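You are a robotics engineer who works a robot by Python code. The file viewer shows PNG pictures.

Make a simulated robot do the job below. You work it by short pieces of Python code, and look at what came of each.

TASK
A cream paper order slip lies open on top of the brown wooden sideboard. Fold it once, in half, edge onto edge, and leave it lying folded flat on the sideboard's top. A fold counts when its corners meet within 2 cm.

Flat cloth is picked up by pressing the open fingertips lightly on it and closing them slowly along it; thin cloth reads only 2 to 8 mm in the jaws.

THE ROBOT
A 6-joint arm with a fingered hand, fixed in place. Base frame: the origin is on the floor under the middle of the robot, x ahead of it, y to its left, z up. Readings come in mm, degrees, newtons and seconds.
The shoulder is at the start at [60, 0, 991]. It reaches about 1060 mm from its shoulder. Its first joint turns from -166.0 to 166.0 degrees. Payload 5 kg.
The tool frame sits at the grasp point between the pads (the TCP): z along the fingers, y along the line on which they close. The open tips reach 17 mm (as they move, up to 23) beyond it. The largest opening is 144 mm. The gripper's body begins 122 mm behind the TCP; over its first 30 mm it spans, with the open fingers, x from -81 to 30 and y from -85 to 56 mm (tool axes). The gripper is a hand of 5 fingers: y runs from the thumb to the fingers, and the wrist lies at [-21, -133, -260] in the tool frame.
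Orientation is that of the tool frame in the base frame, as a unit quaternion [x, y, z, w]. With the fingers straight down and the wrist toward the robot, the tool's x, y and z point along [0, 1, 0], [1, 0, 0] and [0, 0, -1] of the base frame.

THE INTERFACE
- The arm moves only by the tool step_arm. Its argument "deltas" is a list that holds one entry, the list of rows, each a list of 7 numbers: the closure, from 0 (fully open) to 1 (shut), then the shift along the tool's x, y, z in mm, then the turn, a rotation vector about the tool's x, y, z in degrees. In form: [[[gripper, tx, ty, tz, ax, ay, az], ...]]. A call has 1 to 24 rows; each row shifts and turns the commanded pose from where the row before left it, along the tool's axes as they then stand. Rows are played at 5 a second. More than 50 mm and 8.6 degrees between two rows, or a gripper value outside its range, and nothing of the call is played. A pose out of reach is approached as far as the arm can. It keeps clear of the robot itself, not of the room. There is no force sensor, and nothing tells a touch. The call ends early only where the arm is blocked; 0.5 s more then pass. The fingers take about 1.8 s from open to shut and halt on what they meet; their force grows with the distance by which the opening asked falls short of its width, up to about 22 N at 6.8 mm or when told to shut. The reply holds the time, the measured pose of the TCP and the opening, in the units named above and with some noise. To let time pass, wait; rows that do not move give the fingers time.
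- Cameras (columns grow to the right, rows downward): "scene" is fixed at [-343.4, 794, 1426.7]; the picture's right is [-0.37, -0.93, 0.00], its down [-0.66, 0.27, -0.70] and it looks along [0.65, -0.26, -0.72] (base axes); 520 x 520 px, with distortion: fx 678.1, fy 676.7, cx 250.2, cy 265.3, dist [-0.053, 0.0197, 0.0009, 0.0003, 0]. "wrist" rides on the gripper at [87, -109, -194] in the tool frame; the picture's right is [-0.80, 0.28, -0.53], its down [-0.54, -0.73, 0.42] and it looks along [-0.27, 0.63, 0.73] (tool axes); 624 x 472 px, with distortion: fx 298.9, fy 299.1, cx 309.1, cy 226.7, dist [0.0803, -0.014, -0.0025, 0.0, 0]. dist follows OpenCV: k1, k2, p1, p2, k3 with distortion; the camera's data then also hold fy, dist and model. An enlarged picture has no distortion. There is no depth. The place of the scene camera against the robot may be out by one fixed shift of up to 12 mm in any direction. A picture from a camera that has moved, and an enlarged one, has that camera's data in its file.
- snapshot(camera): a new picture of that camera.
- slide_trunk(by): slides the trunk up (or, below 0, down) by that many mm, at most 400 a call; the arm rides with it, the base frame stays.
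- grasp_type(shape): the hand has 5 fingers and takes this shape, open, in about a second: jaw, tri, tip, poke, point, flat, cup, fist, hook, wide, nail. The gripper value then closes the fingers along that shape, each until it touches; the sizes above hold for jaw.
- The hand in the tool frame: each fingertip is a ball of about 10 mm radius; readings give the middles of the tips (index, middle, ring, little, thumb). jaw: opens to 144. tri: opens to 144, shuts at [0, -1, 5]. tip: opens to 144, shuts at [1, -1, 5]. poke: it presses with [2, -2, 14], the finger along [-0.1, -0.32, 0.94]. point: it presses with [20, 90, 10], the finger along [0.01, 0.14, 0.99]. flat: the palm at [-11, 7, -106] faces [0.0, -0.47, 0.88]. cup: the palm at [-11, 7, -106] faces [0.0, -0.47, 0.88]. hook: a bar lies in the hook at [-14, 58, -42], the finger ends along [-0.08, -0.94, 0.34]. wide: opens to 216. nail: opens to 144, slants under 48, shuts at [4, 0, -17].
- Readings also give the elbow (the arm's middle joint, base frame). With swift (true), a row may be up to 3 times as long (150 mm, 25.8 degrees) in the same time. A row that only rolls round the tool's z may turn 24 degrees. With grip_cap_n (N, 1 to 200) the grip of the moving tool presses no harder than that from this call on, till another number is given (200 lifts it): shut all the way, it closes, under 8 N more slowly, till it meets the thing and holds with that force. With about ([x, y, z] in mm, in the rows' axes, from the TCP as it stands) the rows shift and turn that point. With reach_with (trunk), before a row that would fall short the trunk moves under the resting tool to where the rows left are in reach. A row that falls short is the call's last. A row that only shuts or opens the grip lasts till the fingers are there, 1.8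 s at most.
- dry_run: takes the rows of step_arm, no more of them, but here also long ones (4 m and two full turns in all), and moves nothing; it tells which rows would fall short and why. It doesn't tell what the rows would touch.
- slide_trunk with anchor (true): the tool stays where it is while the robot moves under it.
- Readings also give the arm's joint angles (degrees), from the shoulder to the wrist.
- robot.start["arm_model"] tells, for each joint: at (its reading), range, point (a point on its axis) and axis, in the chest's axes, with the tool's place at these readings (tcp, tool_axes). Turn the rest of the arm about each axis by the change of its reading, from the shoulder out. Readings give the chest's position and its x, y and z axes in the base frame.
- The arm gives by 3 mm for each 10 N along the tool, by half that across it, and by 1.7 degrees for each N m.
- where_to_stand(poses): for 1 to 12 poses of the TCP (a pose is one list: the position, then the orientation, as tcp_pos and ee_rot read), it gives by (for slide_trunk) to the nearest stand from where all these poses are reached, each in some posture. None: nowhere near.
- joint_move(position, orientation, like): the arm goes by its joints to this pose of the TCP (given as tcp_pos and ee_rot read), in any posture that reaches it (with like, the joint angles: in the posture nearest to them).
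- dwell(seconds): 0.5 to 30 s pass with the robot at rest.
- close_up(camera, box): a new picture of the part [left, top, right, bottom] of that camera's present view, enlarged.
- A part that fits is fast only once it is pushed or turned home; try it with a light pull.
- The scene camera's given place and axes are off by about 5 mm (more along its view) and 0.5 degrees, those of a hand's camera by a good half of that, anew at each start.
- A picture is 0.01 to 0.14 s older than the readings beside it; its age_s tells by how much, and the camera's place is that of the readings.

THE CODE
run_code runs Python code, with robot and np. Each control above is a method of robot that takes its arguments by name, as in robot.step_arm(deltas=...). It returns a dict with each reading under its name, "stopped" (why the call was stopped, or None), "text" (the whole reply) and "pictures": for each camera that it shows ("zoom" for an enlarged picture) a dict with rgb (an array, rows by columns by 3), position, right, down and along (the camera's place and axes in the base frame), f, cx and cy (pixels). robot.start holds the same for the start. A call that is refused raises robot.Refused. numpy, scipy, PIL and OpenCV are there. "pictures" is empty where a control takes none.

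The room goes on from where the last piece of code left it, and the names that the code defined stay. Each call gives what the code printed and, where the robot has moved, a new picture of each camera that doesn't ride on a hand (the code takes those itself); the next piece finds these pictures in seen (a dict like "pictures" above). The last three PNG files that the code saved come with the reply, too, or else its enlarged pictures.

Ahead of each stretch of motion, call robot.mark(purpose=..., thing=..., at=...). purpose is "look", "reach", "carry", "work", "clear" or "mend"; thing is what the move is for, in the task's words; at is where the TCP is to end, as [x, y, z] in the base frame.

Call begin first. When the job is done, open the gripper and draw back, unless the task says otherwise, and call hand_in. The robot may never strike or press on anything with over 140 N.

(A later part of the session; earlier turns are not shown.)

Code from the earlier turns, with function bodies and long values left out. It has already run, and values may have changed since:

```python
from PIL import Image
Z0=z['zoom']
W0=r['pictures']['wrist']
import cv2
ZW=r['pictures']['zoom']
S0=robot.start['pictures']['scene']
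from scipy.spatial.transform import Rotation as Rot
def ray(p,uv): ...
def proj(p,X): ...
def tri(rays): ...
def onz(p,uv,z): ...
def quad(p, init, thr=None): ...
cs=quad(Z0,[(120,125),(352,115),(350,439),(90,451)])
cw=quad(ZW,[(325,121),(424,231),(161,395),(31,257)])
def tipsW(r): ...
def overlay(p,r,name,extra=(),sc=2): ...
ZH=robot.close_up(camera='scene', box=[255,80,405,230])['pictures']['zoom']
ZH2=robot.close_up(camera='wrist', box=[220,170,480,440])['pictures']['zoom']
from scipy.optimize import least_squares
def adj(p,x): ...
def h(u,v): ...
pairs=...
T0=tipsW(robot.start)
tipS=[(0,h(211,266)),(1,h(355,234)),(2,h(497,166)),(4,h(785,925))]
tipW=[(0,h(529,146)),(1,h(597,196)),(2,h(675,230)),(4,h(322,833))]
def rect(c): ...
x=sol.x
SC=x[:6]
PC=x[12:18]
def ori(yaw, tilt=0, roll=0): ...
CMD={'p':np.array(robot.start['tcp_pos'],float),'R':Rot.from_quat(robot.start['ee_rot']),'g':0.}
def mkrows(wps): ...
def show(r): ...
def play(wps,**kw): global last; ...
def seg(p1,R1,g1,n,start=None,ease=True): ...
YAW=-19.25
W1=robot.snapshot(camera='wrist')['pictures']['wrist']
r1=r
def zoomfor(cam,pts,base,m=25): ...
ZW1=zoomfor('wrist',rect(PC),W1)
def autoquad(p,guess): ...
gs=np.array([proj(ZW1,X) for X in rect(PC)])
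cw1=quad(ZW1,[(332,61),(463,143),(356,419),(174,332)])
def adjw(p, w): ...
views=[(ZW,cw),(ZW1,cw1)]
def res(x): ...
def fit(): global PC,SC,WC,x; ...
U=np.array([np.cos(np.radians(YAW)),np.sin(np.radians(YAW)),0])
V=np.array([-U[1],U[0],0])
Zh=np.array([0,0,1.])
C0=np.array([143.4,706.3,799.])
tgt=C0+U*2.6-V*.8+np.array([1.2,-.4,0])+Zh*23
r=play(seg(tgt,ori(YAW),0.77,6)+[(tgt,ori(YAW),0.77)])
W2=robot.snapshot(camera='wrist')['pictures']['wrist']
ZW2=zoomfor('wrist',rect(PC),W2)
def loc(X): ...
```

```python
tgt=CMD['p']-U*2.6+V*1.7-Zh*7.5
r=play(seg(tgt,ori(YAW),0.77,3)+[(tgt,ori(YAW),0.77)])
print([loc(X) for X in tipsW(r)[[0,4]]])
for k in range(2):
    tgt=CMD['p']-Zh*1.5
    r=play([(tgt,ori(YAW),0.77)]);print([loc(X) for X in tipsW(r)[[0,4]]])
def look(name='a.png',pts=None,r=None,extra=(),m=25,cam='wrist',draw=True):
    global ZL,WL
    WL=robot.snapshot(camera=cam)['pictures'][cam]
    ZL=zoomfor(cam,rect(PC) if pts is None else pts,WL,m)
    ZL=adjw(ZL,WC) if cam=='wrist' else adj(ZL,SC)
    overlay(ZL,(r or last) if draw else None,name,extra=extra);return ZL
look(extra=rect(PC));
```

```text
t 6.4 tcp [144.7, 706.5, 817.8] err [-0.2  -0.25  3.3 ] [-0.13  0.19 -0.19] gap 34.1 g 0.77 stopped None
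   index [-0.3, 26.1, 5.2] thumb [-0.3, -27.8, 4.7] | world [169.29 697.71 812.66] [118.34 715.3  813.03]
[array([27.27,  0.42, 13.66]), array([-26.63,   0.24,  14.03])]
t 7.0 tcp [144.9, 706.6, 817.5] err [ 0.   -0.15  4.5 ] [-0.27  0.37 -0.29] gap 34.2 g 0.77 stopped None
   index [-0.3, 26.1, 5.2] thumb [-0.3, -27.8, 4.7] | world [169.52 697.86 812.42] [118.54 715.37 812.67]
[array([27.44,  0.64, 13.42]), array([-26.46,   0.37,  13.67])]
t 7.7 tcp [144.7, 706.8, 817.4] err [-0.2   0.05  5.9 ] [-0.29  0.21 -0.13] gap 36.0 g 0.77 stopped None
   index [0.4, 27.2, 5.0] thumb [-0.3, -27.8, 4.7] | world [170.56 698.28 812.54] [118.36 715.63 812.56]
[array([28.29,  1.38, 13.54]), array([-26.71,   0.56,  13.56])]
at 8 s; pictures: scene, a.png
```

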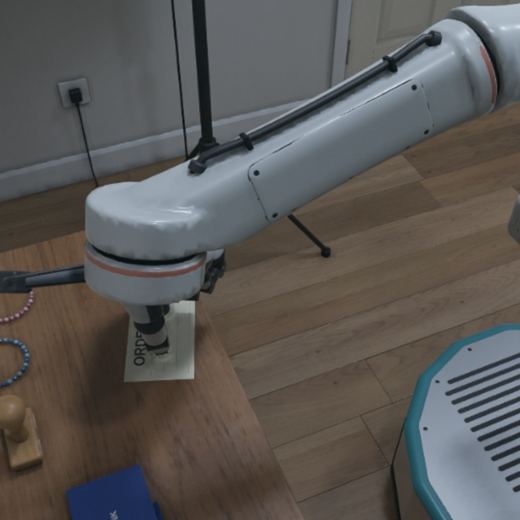

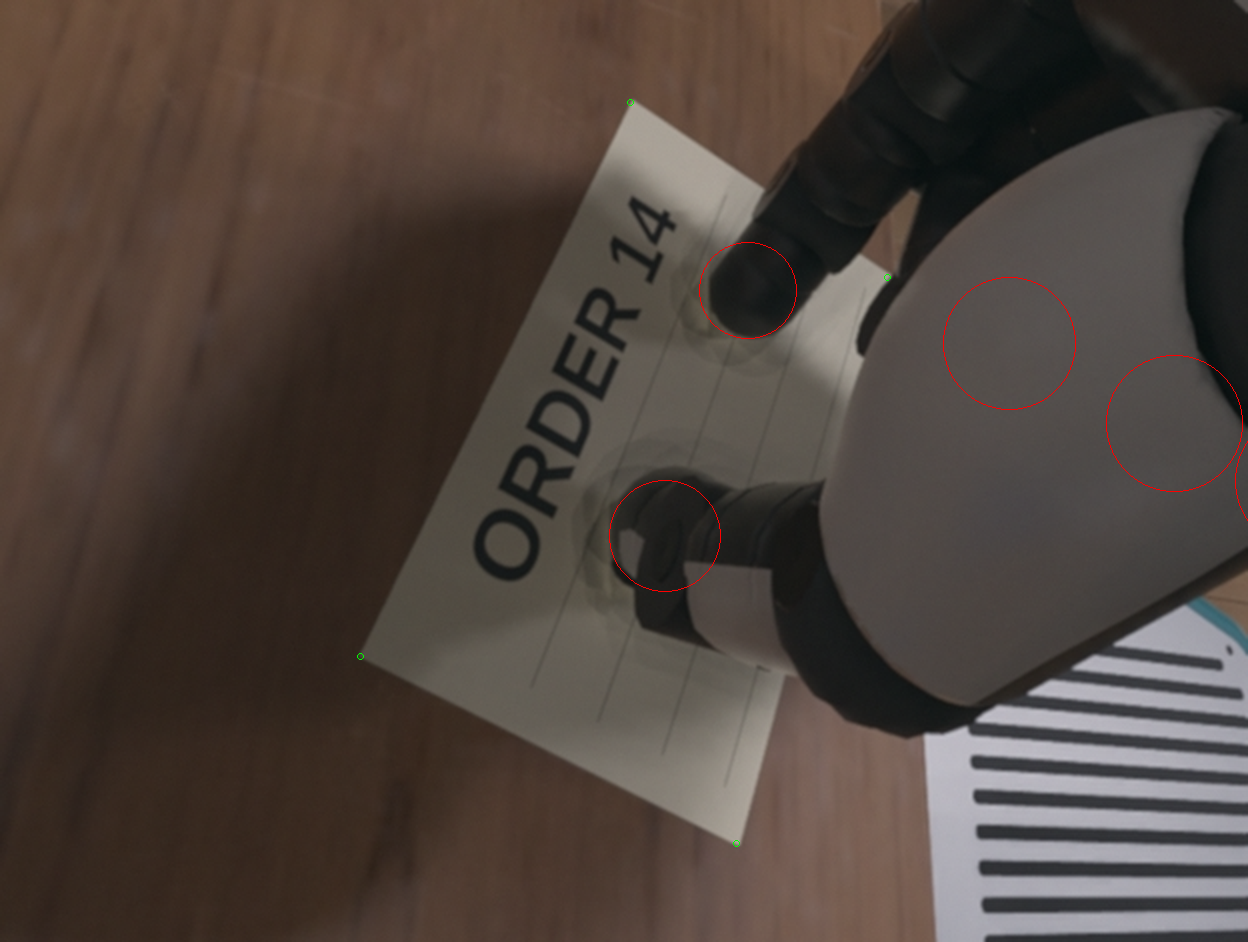

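```python
robot.mark(purpose='work',thing='cream paper order slip',at=[145,707,817])
tgt=CMD['p']+Zh*3.0
w=[(tgt,ori(YAW),0.77)]+seg(tgt,ori(YAW),0.87,5,start=(tgt,ori(YAW),0.77),ease=False)
r=play(w);print([loc(X) for X in tipsW(r)[[0,4]]])
look(extra=rect(PC));look('b.png',cam='scene',extra=rect(PC));
```

```text
t 9.7 tcp [144.8, 707.0, 817.7] err [-0.1   0.25  3.2 ] [ 0.09  0.07 -0.29] gap 16.3 g 0.87 stopped None
   index [0.9, 17.1, 5.3] thumb [-0.3, -19.3, 4.6] | world [161.26 702.3  812.37] [126.44 713.   813.13]
[array([18.18,  2.11, 13.37]), array([-18.21,   0.73,  14.13])]
at 10 s; pictures: scene, a.png, b.png
```

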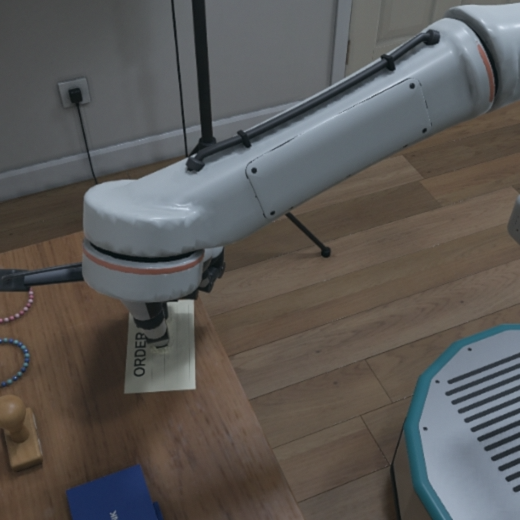

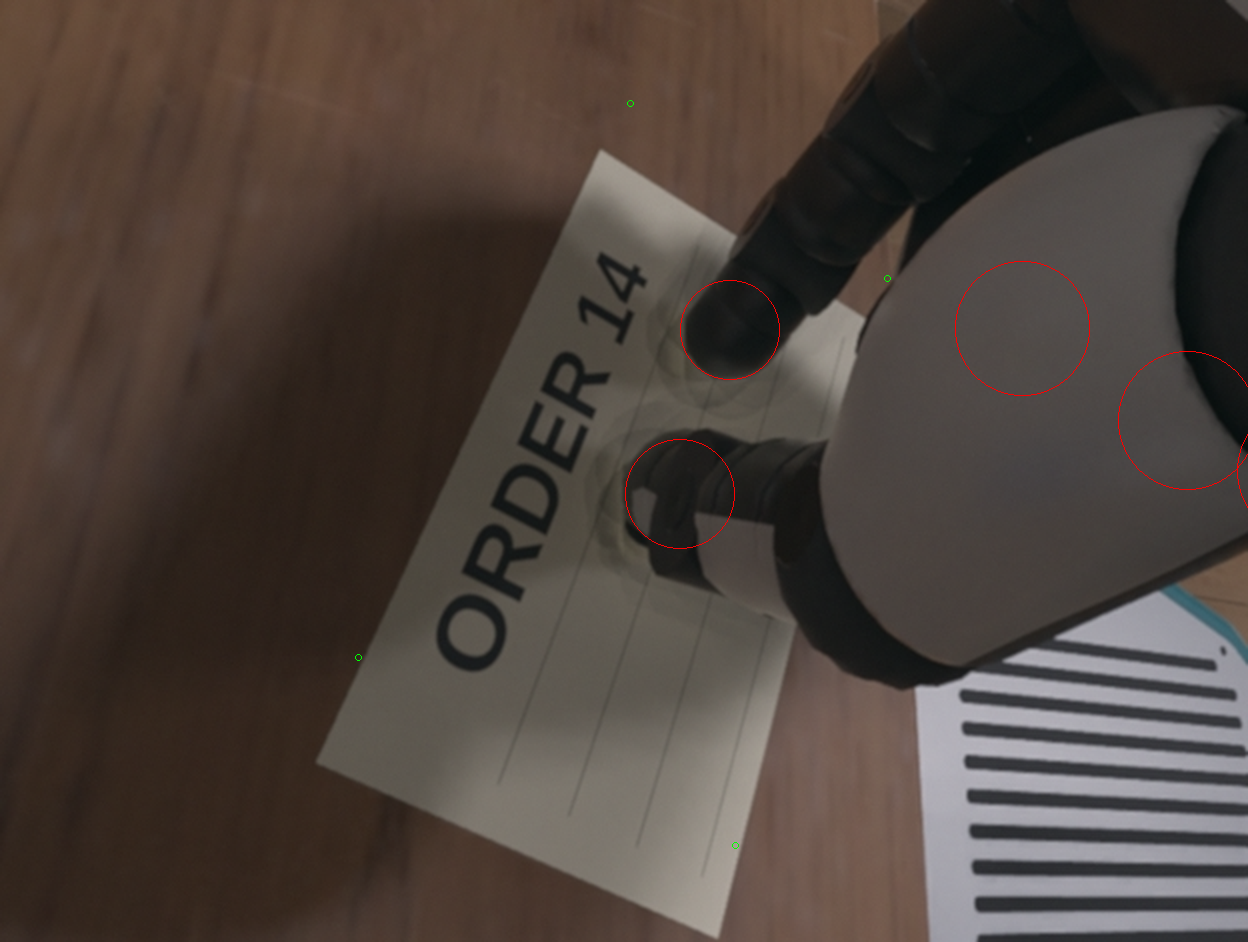

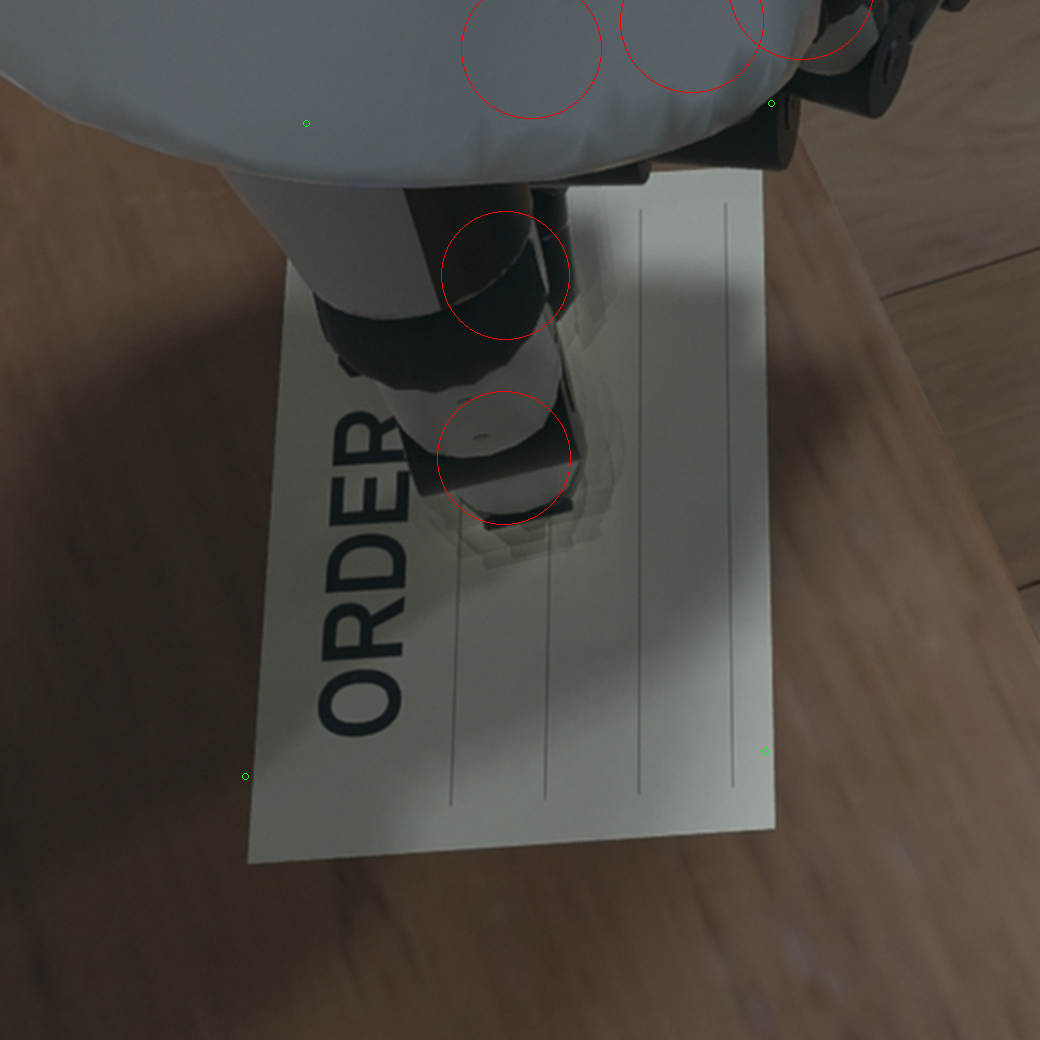

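```python
def avg(n=8):
    T=[];Pp=[]
    for i in range(n):
        r=robot.snapshot(camera='scene')
        if 'tcp_pos' not in r: print(r.keys());return
        T.append(tipsW(r)[[0,4]]);Pp.append(r['tcp_pos'])
    T=np.array(T);print('tcp',np.mean(Pp,0),np.std(Pp,0),'index',loc(T[:,0].mean(0)),'thumb',loc(T[:,1].mean(0)),r['t']);return T
avg()
T=tipsW(last)
look('a.png',pts=T[[0,4]],m=32,draw=False);Za=ZL
look('b.png',pts=T[[0,4]],m=35,cam='scene',draw=False);Zb=ZL
for nm,Z in(('a.png',Za),('b.png',Zb)):
    im=np.array(Image.open(nm)).astype(float);Image.fromarray((255*np.clip(im/130,0,1)**.7).astype(np.uint8)).save(nm)
```

```text
dict_keys(['stopped', 'text', 'taken', 'pictures'])
at 10 s; pictures: a.png, b.png
```

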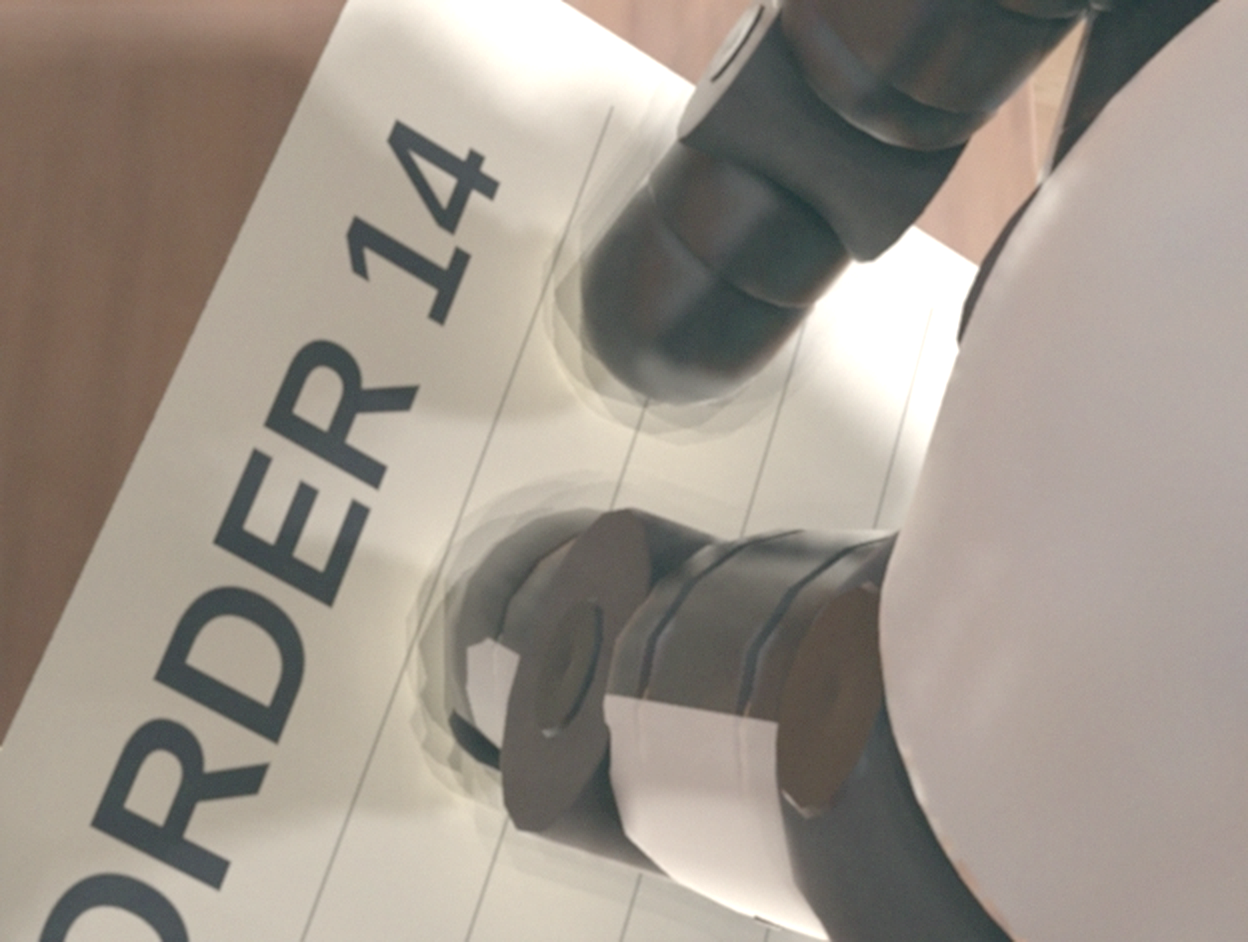

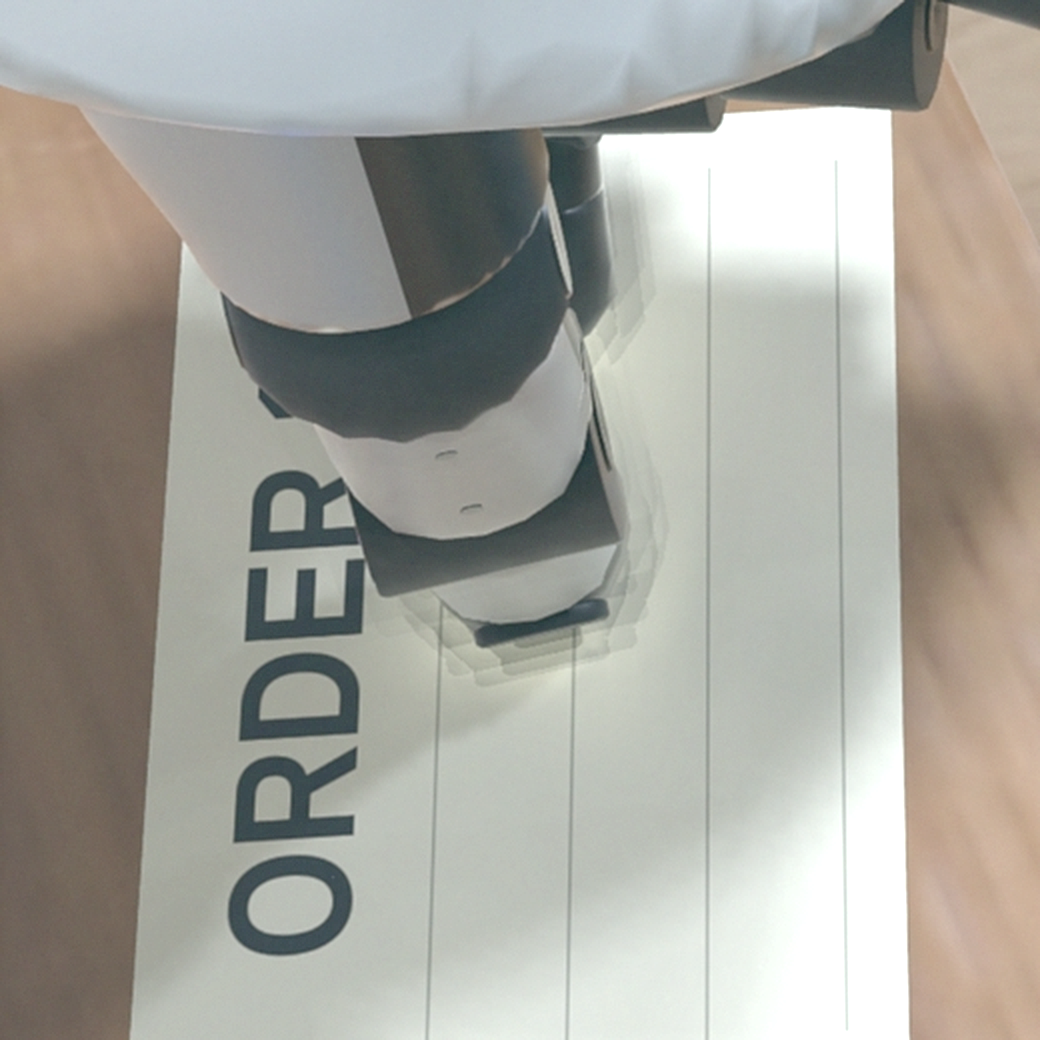

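```python
def camavg(n=6):
    Ps=[];
    for i in range(n):
        p=robot.snapshot(camera='wrist')['pictures']['wrist'];Ps.append(np.r_[p['position'],np.array(p['along'])*1000])
    return np.mean(Ps,0),np.std(Ps,0)
print(camavg())
robot.mark(purpose='mend',thing='cream paper order slip',at=[145,707,817])
P0=CMD['p'].copy()
def tiltpose(th,press=0):
    # keep the index tip's place, thumb down by th degrees
    Ra=ori(YAW);Rb=ori(YAW,-th);i=np.array([0,26.1,5.2+9])
    return P0+Ra.apply(i)-Rb.apply(i)-Zh*press,Rb
p,R=tiltpose(0)
r=play(seg(p,R,0.77,3,ease=False));print([loc(X) for X in tipsW(r)[[0,4]]])
for th in (1.2,2.4):
    p,R=tiltpose(th)
    r=play([(p,R,0.77)]);print(th,[loc(X) for X in tipsW(r)[[0,4]]])
look(extra=rect(PC));
```

```text
(array([  67.6,  825.1, 1010.5,  504. , -457.1, -732.8]), array([0., 0., 0., 0., 0., 0.]))
t 11.0 tcp [143.1, 707.9, 817.2] err [-1.8   1.15  2.7 ] [ 0.09  0.07 -0.29] gap 36.0 g 0.77 stopped None
   index [-0.3, 28.2, 4.3] thumb [-0.3, -25.4, 4.2] | world [169.67 698.46 812.85] [118.98 715.88 813.04]
[array([27.38,  1.26, 13.85]), array([-26.22,   0.99,  14.04])]
t 11.7 tcp [143.5, 708.2, 817.1] err [-1.12  1.35  3.15] [ 0.12 -0.06 -0.19] gap 30.9 g 0.77 stopped None
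   index [1.5, 26.0, 5.7] thumb [0.7, -25.6, 3.8] | world [168.66 701.09 811.89] [119.6  717.19 812.82]
1.2 [array([25.57,  3.41, 12.89]), array([-26.06,   2.44,  13.82])]
t 12.4 tcp [143.7, 707.4, 818.5] err [-0.66  0.46  5.11] [ 0.3   0.19 -0.03] gap 34.7 g 0.77 stopped None
   index [0.0, 27.0, 5.6] thumb [-0.2, -27.6, 3.8] | world [169.38 698.47 813.9 ] [117.73 716.26 813.69]
2.4 [array([27.11,  1.17, 14.9 ]), array([-27.52,   0.94,  14.69])]
at 12 s; pictures: scene, a.png
```

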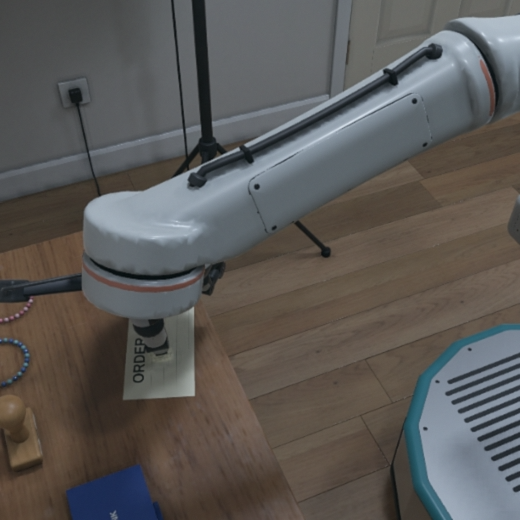

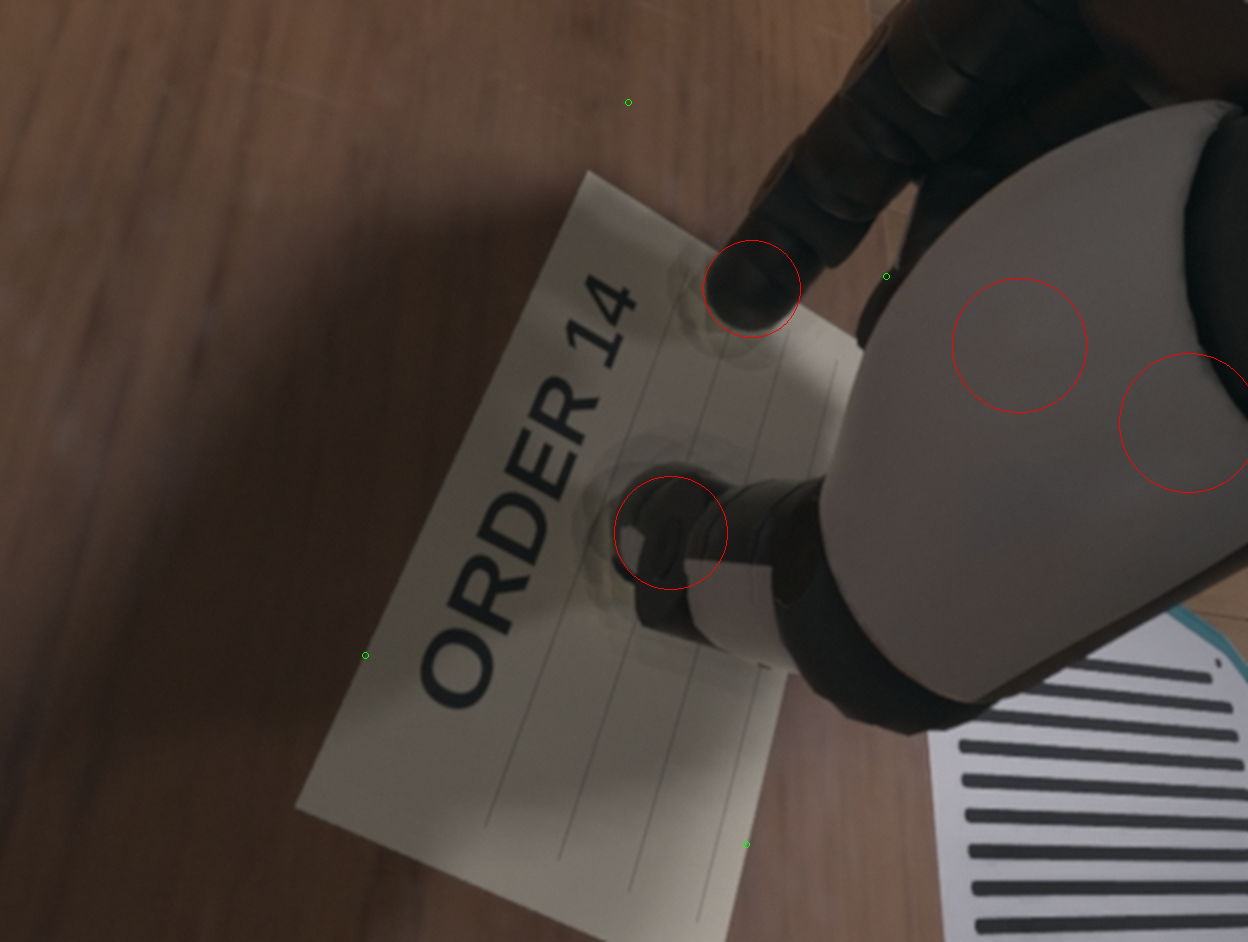

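```python
def enh(Z,name,gain=130,sc=2):
    im=Z['rgb'].astype(float);im=(255*np.clip(im/gain,0,1)**.7).astype(np.uint8)
    im=Image.fromarray(im);im.resize((im.width*sc,im.height*sc),Image.LANCZOS).save(name)
Zc=ZL
for uv in [(588,170),(295,805)]: print(loc(onz(Zc,h(*uv),799)))
A=onz(Zc,h(588,170),799);B=onz(Zc,h(295,805),799);print(np.linalg.norm(A-B))
look('a.png',pts=[A,B],m=12,draw=False);Za=ZL;enh(Za,'a.png',180)
from scipy.ndimage import map_coordinates
def edgeprof(Z,A,B,n=40,wd=8):
    g=Z['rgb'].astype(float)[:,:,1:].sum(2);a=proj(Z,A);b=proj(Z,B);t=(b-a)/np.linalg.norm(b-a);nn=np.array([-t[1],t[0]]);out=[]
    for s in np.linspace(.03,.97,n):
        c=a+(b-a)*s;o=np.linspace(-wd,wd,65)
        v=np.mean([map_coordinates(g,[c[1]+o*nn[1]+k*t[1],c[0]+o*nn[0]+k*t[0]],order=1) for k in range(-3,4)],0)
        dv=np.abs(np.diff(v));w=np.maximum(dv-dv.max()*.3,0);out.append((o[:-1]+wd/64)@w/w.sum())
    return np.array(out)
print(edgeprof(Za,A,B))
look('b.png',pts=[B],m=40,draw=False);enh(ZL,'b.png',150)
look('c.png',pts=[B,B-V*76,A],m=12,cam='scene',draw=False);enh(ZL,'c.png',180)
```

```text
[41.26 39.67  0.  ]
[-86.06  37.93   0.  ]
127.3338636229306
[0.25 0.25 0.29 0.27 0.26 0.24 0.22 0.19 0.2  0.21 0.17 0.19 0.19 0.15
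 0.08 0.16 0.19 0.2  0.16 0.17 0.2  0.14 0.15 0.18 0.2  0.16 0.17 0.1
 0.16 0.16 0.14 0.17 0.16 0.17 0.08 0.1  0.06 0.08 0.02 0.07]
at 12 s; pictures: a.png, b.png, c.png
```

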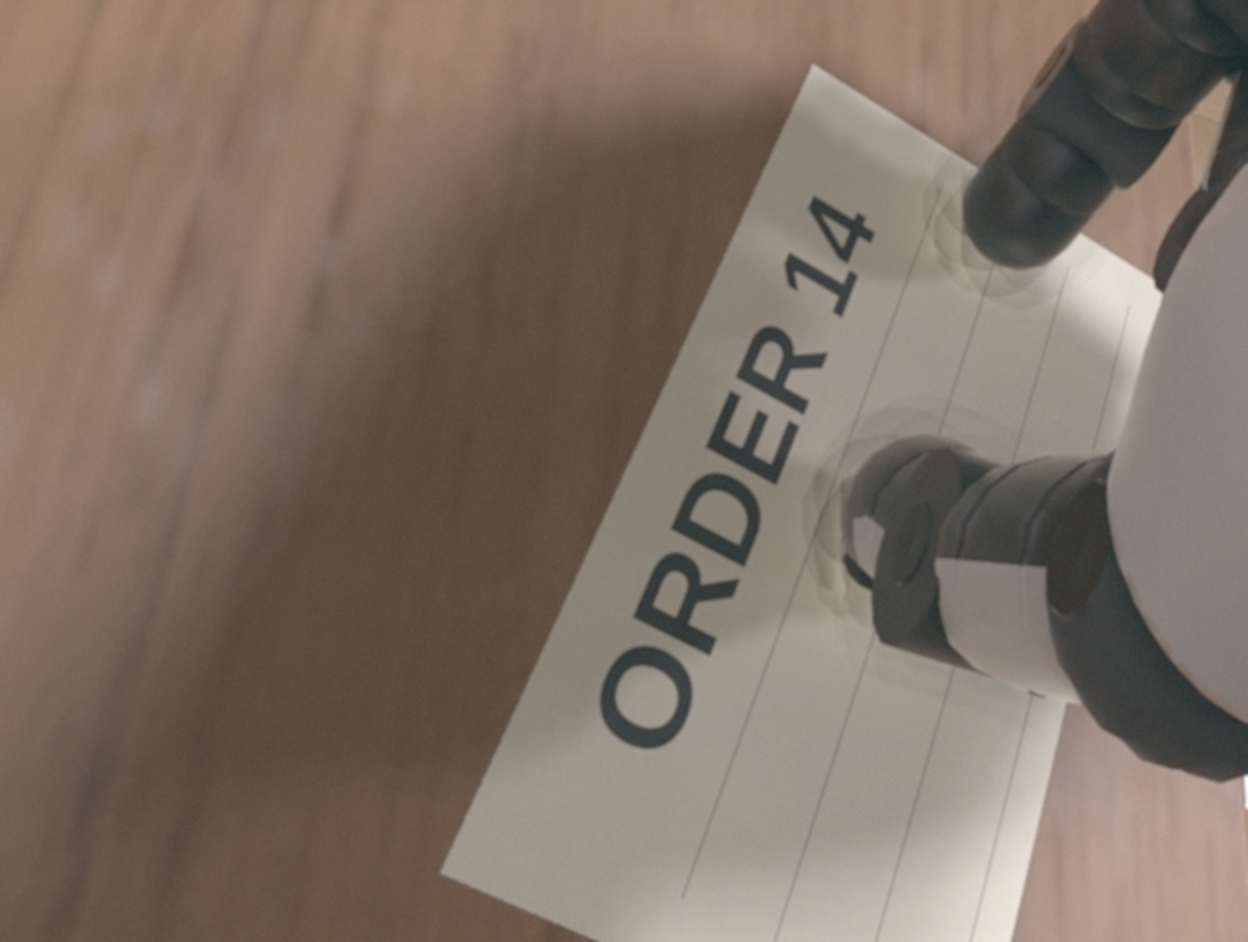

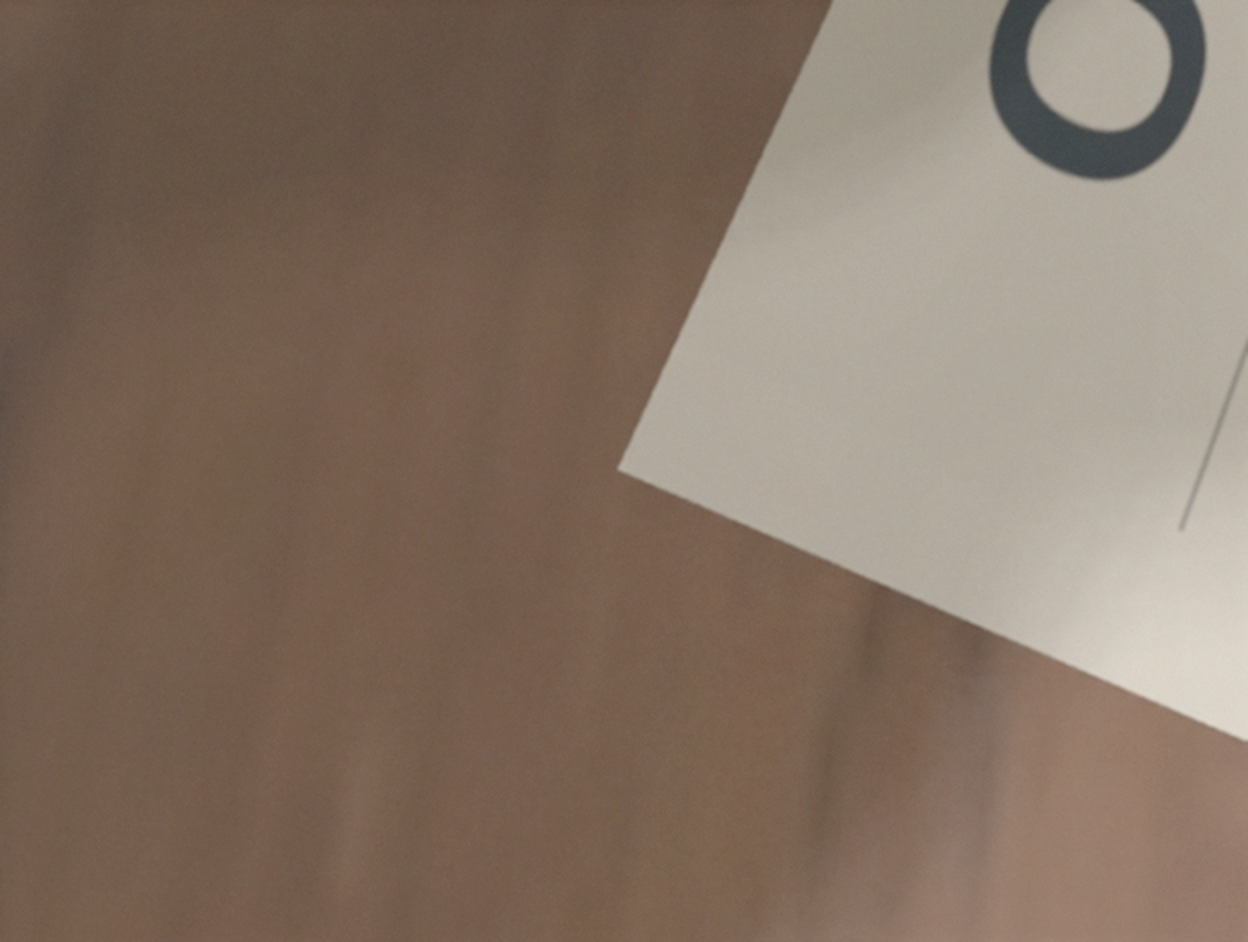

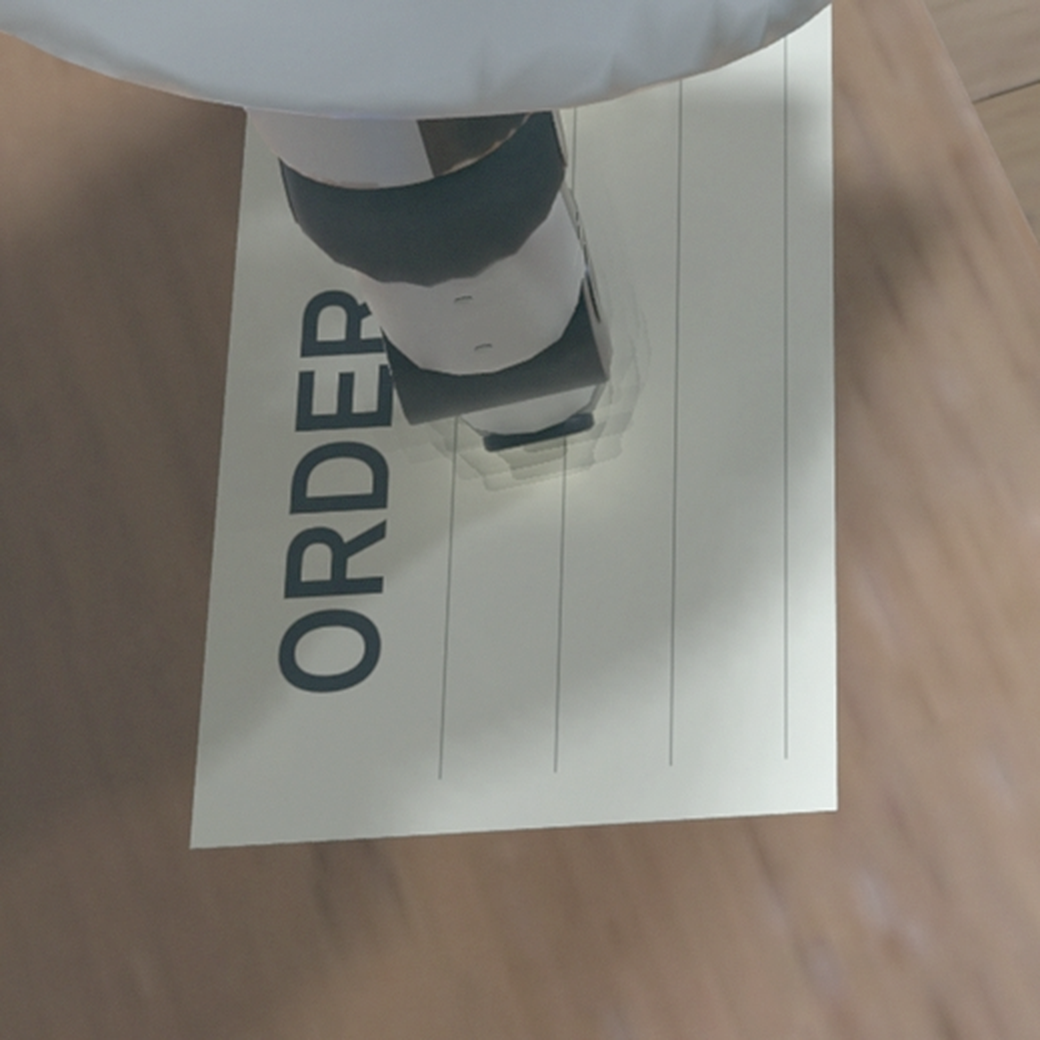

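```python
r=robot.dwell(seconds=.5);last=r;show(r);print([loc(X) for X in tipsW(r)[[0,4]]]);print(r['text'])
for yaw in (45,70,90):
  for tilt in (-70,-25,0,45,60):
    w=[(np.array([150,670,820.]),ori(yaw,tilt),.7)]
    print(yaw,tilt,robot.dry_run(deltas=[mkrows(w)])['text'].split('\n')[0][:200])
Sx=adj(S0,SC)
for uv in [(159.5,211),(195,290),(250,402),(305,519),(80,233),(0,252.5)]: print(uv,onz(Sx,uv,799))
for nm,uv in [('pink',(33,297)),('blue',(29,358)),('stamp',(42,460)),('stamp',(34,412)),('pad',(139,465)),('pad',(67,491)),('pad',(160,505))]: print(nm,onz(Sx,uv,805))
```

```text
t 12.9 tcp [143.8, 707.3, 818.7] err [-0.56  0.36  5.31] [ 0.3   0.19 -0.12] gap 32.2 g 0.77 stopped None
   index [0.0, 27.0, 5.6] thumb [0.1, -27.4, 4.0] | world [169.49 698.41 814.09] [118.11 716.33 813.7 ]
[array([27.24,  1.15, 15.09]), array([-27.19,   1.13,  14.7 ])]
t: 12.9
tcp_pos: [143.8, 707.3, 818.7]
ee_rot: [0.815, 0.58, 0.012, 0.014]
finger_gap: 32.2
shape: tip
fingertips: [[0.0, 27.0, 5.6], [-12.8, -5.1, -66.4], [-34.9, -9.8, -79.1], [-52.1, -11.7, -88.3], [0.1, -27.4, 4.0]]
joint angles: [-94.5, 59.9, 0.0, 43.8, -73.0, 114.2, 79.4]
elbow: [33.2, 323.8, 1135.4]
trunk travel left (down, up): [-400.0, 190.0]
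chest position: [-0.4, 1.2, 991.2]
chest axes: [[1.0, 0.0, 0.0004], [0.0, 1.0, -0.0021], [-0.0004, 0.0021, 1.0]]
45 -70 every row is in reach
45 -25 every row is in reach
45 0 every row is in reach
45 45 every row is in reach
45 60 would fall short: row 1 (row 1: the arm is stretched; short by 6.0 mm and 16.0 degrees; no clear posture reaches the last pose from here; it does with the tool turned by [11.0, 11.0, -26.0] degrees ab
70 -70 would fall short: row 1 (row 1: joint 4 at its end (1 is at the shoulder); short by 8.0 mm and 22.0 degrees; another posture of the arm reaches the last pose; with reach_with the robot looks for a pla
70 -25 every row is in reach
70 0 every row is in reach
70 45 every row is in reach
70 60 would fall short: row 1 (row 1: the arm is stretched; short by 11.0 mm and 33.0 degrees; no clear posture reaches the last pose from here; it does with the tool turned by [24.0, 3.0, -18.0] degrees ab
90 -70 would fall short: row 1 (row 1: joint 4 at its end (1 is at the shoulder); short by 13.0 mm and 40.0 degrees; another posture of the arm reaches the last pose; with reach_with the robot looks for a pl
90 -25 would fall short: row 1 (row 1: joint 4 at its end (1 is at the shoulder); short by 6.0 mm and 18.0 degrees; another posture of the arm reaches the last pose; with reach_with the robot looks for a pla
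90 0 every row is in reach
90 45 would fall short: row 1 (row 1: the arm is stretched; short by 2.0 mm and 3.0 degrees; the last pose is in reach with the trunk moved by 50.0 mm; with reach_with the robot looks for a place from which
90 60 would fall short: row 1 (row 1: the arm is stretched; short by 14.0 mm and 47.0 degrees; no clear posture reaches the last pose from here; it does with the tool turned by [30.0, 0.0, 0.0] degrees abou
(159.5, 211) [347.43 646.73 799.  ]
(195, 290) [192.18 648.59 799.  ]
(250, 402) [ 20.17 646.27 799.  ]
(305, 519) [-116.82  646.71  799.  ]
(80, 233) [346.28 756.98 799.  ]
(0, 252.5) [350.36 861.4  799.  ]
pink [250.84 833.86 805.  ]
blue [161.85 853.43 805.  ]
stamp [ 32.32 862.47 805.  ]
stamp [ 90.21 860.26 805.  ]
pad [ -8.71 774.87 805.  ]
pad [ -9.03 846.14 805.  ]
pad [-55.53 767.81 805.  ]
at 13 s; pictures: scene
```

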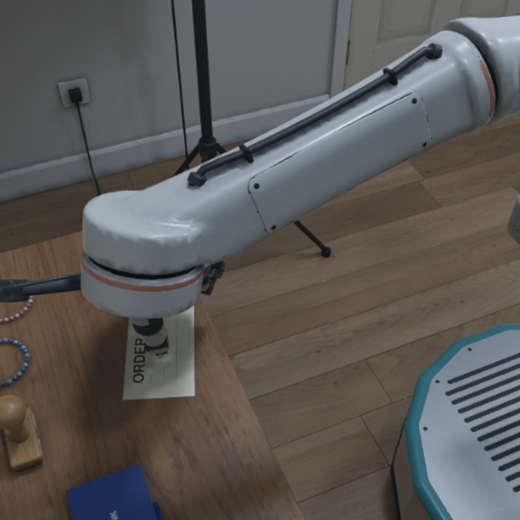

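```python
def thumb_t(g): return np.array([0,-83+72*g,2.8+2.2*g])
def index_t(g): return np.array([.5,75.6-65.*g,5.3])
def pose_thumb(T,yaw,tilt,g,roll=0):
    R=ori(yaw,tilt,roll);return (np.array(T,float)-R.apply(thumb_t(g)),R,g)
def uv(psi):
    a=np.radians(psi);return np.array([np.cos(a),np.sin(a),0]),np.array([-np.sin(a),np.cos(a),0])
PSI=-18.5;Up,Vp=uv(PSI);Cp=C0-21.9*U+.7*V
T1=Cp-30*Up-10*Vp
HY=-26
# reach of the later stages
Tf=T1+np.array([0,-46,14])
for tilt,g in((-4,.35),(15,.3),(28,.45),(0,.6),(-25,.7),(-40,.8)):
    print(tilt,g,robot.dry_run(deltas=[mkrows([pose_thumb(Tf,HY,tilt,g)])])['text'].split('\n')[0][:260])
```

```text
-4 0.35 every row is in reach
15 0.3 every row is in reach
28 0.45 every row is in reach
0 0.6 every row is in reach
-25 0.7 every row is in reach
-40 0.8 would fall short: row 1 (row 1: joint 5 at its end (1 is at the shoulder); short by 22.0 mm and 14.0 degrees; no clear posture reaches the last pose from here; it does with the tool turned by [24.0, 12.0, 14.0] degrees about the base axes; with reach_with the
at 13 s; pictures: scene
```

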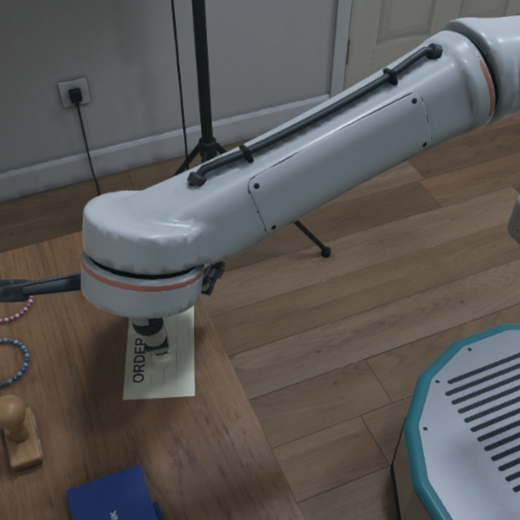

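```python
AM=robot.start['arm_model']
def fk(q,ch=np.array([-.4,1.2,991.2])):
    R=Rot.identity();t=np.zeros(3)
    for i in range(7):
        ax=np.array(AM['axis'][i],float)
        if np.linalg.norm(ax)<.1:continue
        Ri=Rot.from_rotvec(ax/np.linalg.norm(ax)*np.radians(q[i]-AM['at'][i]));pt=np.array(AM['point'][i],float)
        t=t+R.apply(pt-Ri.apply(pt));R=R*Ri
    return ch+t+R.apply(AM['tcp']),R*Rot.from_matrix(np.array(AM['tool_axes']).T)
print(fk(last['joint angles'])[0],last['tcp_pos'],fk(last['joint angles'])[1].as_quat(),last['ee_rot'])
IDX=[0,1,3,4,5,6]
def ik(p,R,q0=None,dz=0):
    q0=np.array(last['joint angles'] if q0 is None else q0,float)
    def f(x):
        q=np.zeros(7);q[IDX]=x;a,B=fk(q);return np.r_[a+[0,0,dz]-p,200*(B.inv()*R).as_rotvec()]
    s=least_squares(f,q0[IDX]);q=np.zeros(7);q[IDX]=s.x;return q,np.linalg.norm(s.fun)
for yaw,roll in((-26,0),(-26,15),(-26,-15),(-10,0),(5,0)):
    q=None
    for tilt,g in((0,.6),(-15,.6),(-25,.7),(-32,.75),(-40,.8),(-50,.8)):
        p,R,_=pose_thumb(Tf,yaw,tilt,g,roll);q,e=ik(p,R,q);print(yaw,roll,tilt,q.round(0),round(e,1))
```

```text
[143.9 705.8 821.5] [143.8, 707.3, 818.7] [0.81 0.58 0.01 0.01] [0.815, 0.58, 0.012, 0.014]
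-26 0 0 [-95.  50.   0.  61. -66. 110.  92.] 0.0
-26 0 -15 [-100.   60.    0.   48.  -89.  132.   79.] 0.0
-26 0 -25 [-102.   71.    0.   32. -115.  154.   57.] 0.0
-26 0 -32 [-104.   78.    0.   23. -147.  180.   28.] 4.8
-26 0 -40 [-106.   79.    0.   27. -152.  180.   29.] 17.6
-26 0 -50 [-107.   79.    0.   31. -159.  180.   29.] 32.6
-26 15 0 [-98.  41.   0.  79. -66.  91. 118.] 0.0
-26 15 -15 [-103.   49.    0.   69.  -83.  110.  109.] 0.0
-26 15 -25 [-105.   57.    0.   61.  -97.  124.   99.] 0.0
-26 15 -32 [-107.   63.    0.   54. -108.  134.   90.] 0.0
-26 15 -40 [-108.   70.    0.   46. -123.  147.   77.] 0.0
-26 15 -50 [-109.   78.    0.   36. -150.  167.   52.] 0.0
-26 -15 0 [-92.  68.   0.  30. -85. 144.  53.] 0.0
-26 -15 -15 [ -97.   76.    0.   19. -131.  180.   19.] 13.2
-26 -15 -25 [-100.   76.    0.   23. -137.  180.   21.] 29.8
-26 -15 -32 [-102.   76.    0.   25. -142.  180.   22.] 41.3
-26 -15 -40 [-104.   77.    0.   28. -148.  180.   23.] 54.6
-26 -15 -50 [-105.   78.    0.   31. -155.  180.   22.] 70.3
-10 0 0 [-96.  45.   0.  70. -65.  95.  88.] 0.0
-10 0 -15 [-101.   51.    0.   64.  -82.  109.   87.] 0.0
-10 0 -25 [-104.   57.    0.   59.  -95.  120.   83.] 0.0
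-10 0 -32 [-106.   61.    0.   55. -105.  128.   78.] 0.0
-10 0 -40 [-108.   67.    0.   49. -117.  138.   71.] 0.0
-10 0 -50 [-109.   74.    0.   42. -136.  152.   58.] 0.0
5 0 0 [-95.  41.   0.  77. -63.  81.  85.] 0.0
5 0 -15 [-101.   44.    0.   77.  -81.   91.   91.] 0.0
5 0 -25 [-105.   48.    0.   76.  -92.   99.   93.] 0.0
5 0 -32 [-107.   51.    0.   74. -100.  106.   93.] 0.0
5 0 -40 [-109.   55.    0.   72. -109.  114.   92.] 0.0
5 0 -50 [-111.   60.    0.   69. -121.  125.   88.] 0.0
at 13 s; pictures: none, as the robot has not moved
```

```python
RO=15
robot.mark(purpose='reach',thing='cream paper order slip',at=list(pose_thumb(T1+Zh*13,HY,-5,.35,RO)[0].round()))
Tn=tipsW(last)[4].copy();Tn[2]=799
def tseg(a,b,n,ease=True):
    # a,b = (T,yaw,tilt,g,roll): the thumb tip runs straight
    out=[]
    for i in range(1,n+1):
        s=i/n
        if ease:s=.5*s+.5*(3*s*s-2*s**3)
        out.append(pose_thumb(*[np.array(x,float)+(np.array(y,float)-x)*s for x,y in zip(a,b)]))
    return out
a=(Tn+Zh*21,YAW,-2.4,.77,0);b=(T1+Zh*21,HY,-5,.35,RO)
w=[pose_thumb(*a)]+tseg(a,b,6)+[pose_thumb(T1+Zh*18,HY,-5,.35,RO)]
r=play(w)
def pl(X):
    d=np.array(X)-Cp;return np.array([d@Up,d@Vp,X[2]-799])
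print([pl(X) for X in tipsW(r)[[0,4]]])
def prect(): return rect([Cp[0],Cp[1],799,np.radians(PSI),127.2,76.1])
look(pts=prect(),extra=prect());
```

```text
t 14.9 tcp [141.5, 688.1, 826.3] err [-0.91 -0.18  0.83] [ 0.01 -0.06 -0.19] gap 93.7 g 0.35 stopped None
   index [0.3, 57.0, 6.4] thumb [-0.9, -57.8, 3.5] | world [193.94 664.89 825.22] [ 89.97 713.06 817.63]
[array([ 82.96, -24.22,  26.22]), array([-30.93, -11.53,  18.63])]
at 15 s; pictures: scene, a.png
```

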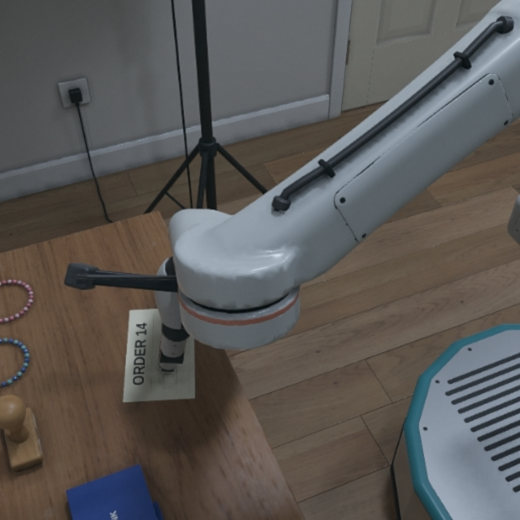

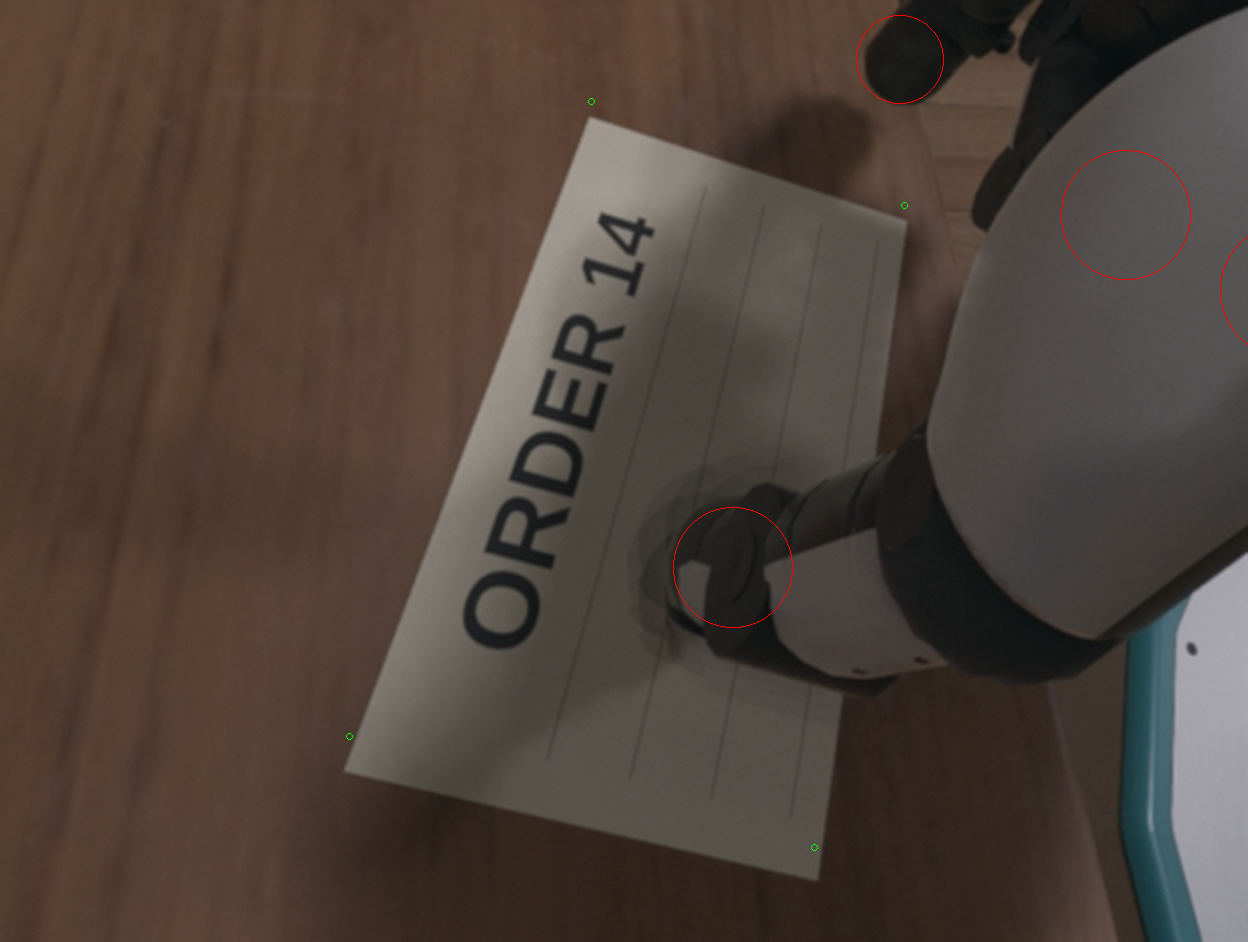

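```python
cc=quad(ZL,[h(590,116),h(907,219),h(819,881),h(344,771)])
Q=np.array([onz(ZL,c,799) for c in cc]);print(Q,[np.linalg.norm(Q[i]-Q[i-1]) for i in range(4)])
Cp=Q.mean(0);d=(Q[0]+Q[1]-Q[2]-Q[3]);PSI=np.degrees(np.arctan2(d[1],d[0]));Up,Vp=uv(PSI);print(Cp,PSI)
print('edge',[onz(ZL,h(*q),799) for q in[(930,140),(1062,720),(1110,930)]])
T1=Cp-29*Up-10*Vp
robot.mark(purpose='reach',thing='cream paper order slip',at=list(pose_thumb(T1+Zh*13,HY,-5,.35,RO)[0].round()))
r=play([pose_thumb(T1+Zh*15,HY,-5,.35,RO),pose_thumb(T1+Zh*12,HY,-5,.35,RO),pose_thumb(T1+Zh*12,HY,-5,.35,RO)])
print([pl(X) for X in tipsW(r)[[0,4]]])
```

```text
[[191.4  730.74 799.  ]
 [167.36 658.25 799.  ]
 [ 46.06 698.43 799.  ]
 [ 70.25 771.02 799.  ]] [np.float64(127.66892248544563), np.float64(76.36763124715607), np.float64(127.77453027031959), np.float64(76.51194907524147)]
[118.77 714.61 799.  ] -18.359567956786194
edge [array([190.03, 647.19, 799.  ]), array([ 63.32, 647.76, 799.  ]), array([ 31.9 , 647.87, 799.  ])]
t 15.8 tcp [137.7, 688.2, 823.5] err [-1.47 -0.11  4.03] [ 0.25 -0.05  0.  ] gap 93.7 g 0.35 stopped None
   index [0.3, 57.0, 6.4] thumb [0.2, -56.7, 4.4] | world [190.09 664.88 822.15] [ 87.78 713.96 814.61]
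[array([ 83.35, -24.74,  23.15]), array([-29.2 , -10.38,  15.61])]
at 16 s; pictures: scene
```

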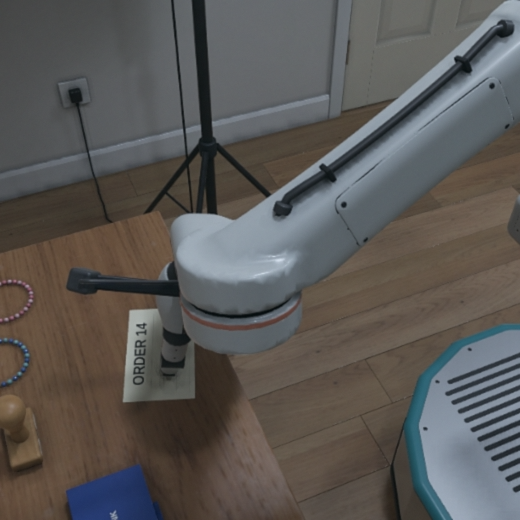

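```python
T2=T1+np.array([0,-46,0])
robot.mark(purpose='work',thing='cream paper order slip',at=list(pose_thumb(T2+Zh*15,HY,-5,.35,RO)[0].round()))
a=(T1+Zh*13.4,HY,-5,.35,RO);b=(T2+Zh*13.4,HY,-5,.35,RO)
r=play([pose_thumb(*a)]+tseg(a,b,8))
Cp=Cp+np.array([0,-46,0])
print([pl(X) for X in tipsW(r)[[0,4]]])
look(pts=prect(),extra=prect(),m=45);
```

```text
t 18.1 tcp [137.7, 641.4, 822.8] err [-1.47 -0.91  1.93] [ 0.5  -0.02  0.04] gap 95.4 g 0.35 stopped None
   index [0.3, 57.0, 6.4] thumb [0.6, -58.4, 4.5] | world [190.09 618.11 821.19] [ 86.39 668.26 814.03]
[array([ 83.6 , -25.46,  22.19]), array([-30.62, -10.53,  15.03])]
at 18 s; pictures: scene, a.png
```

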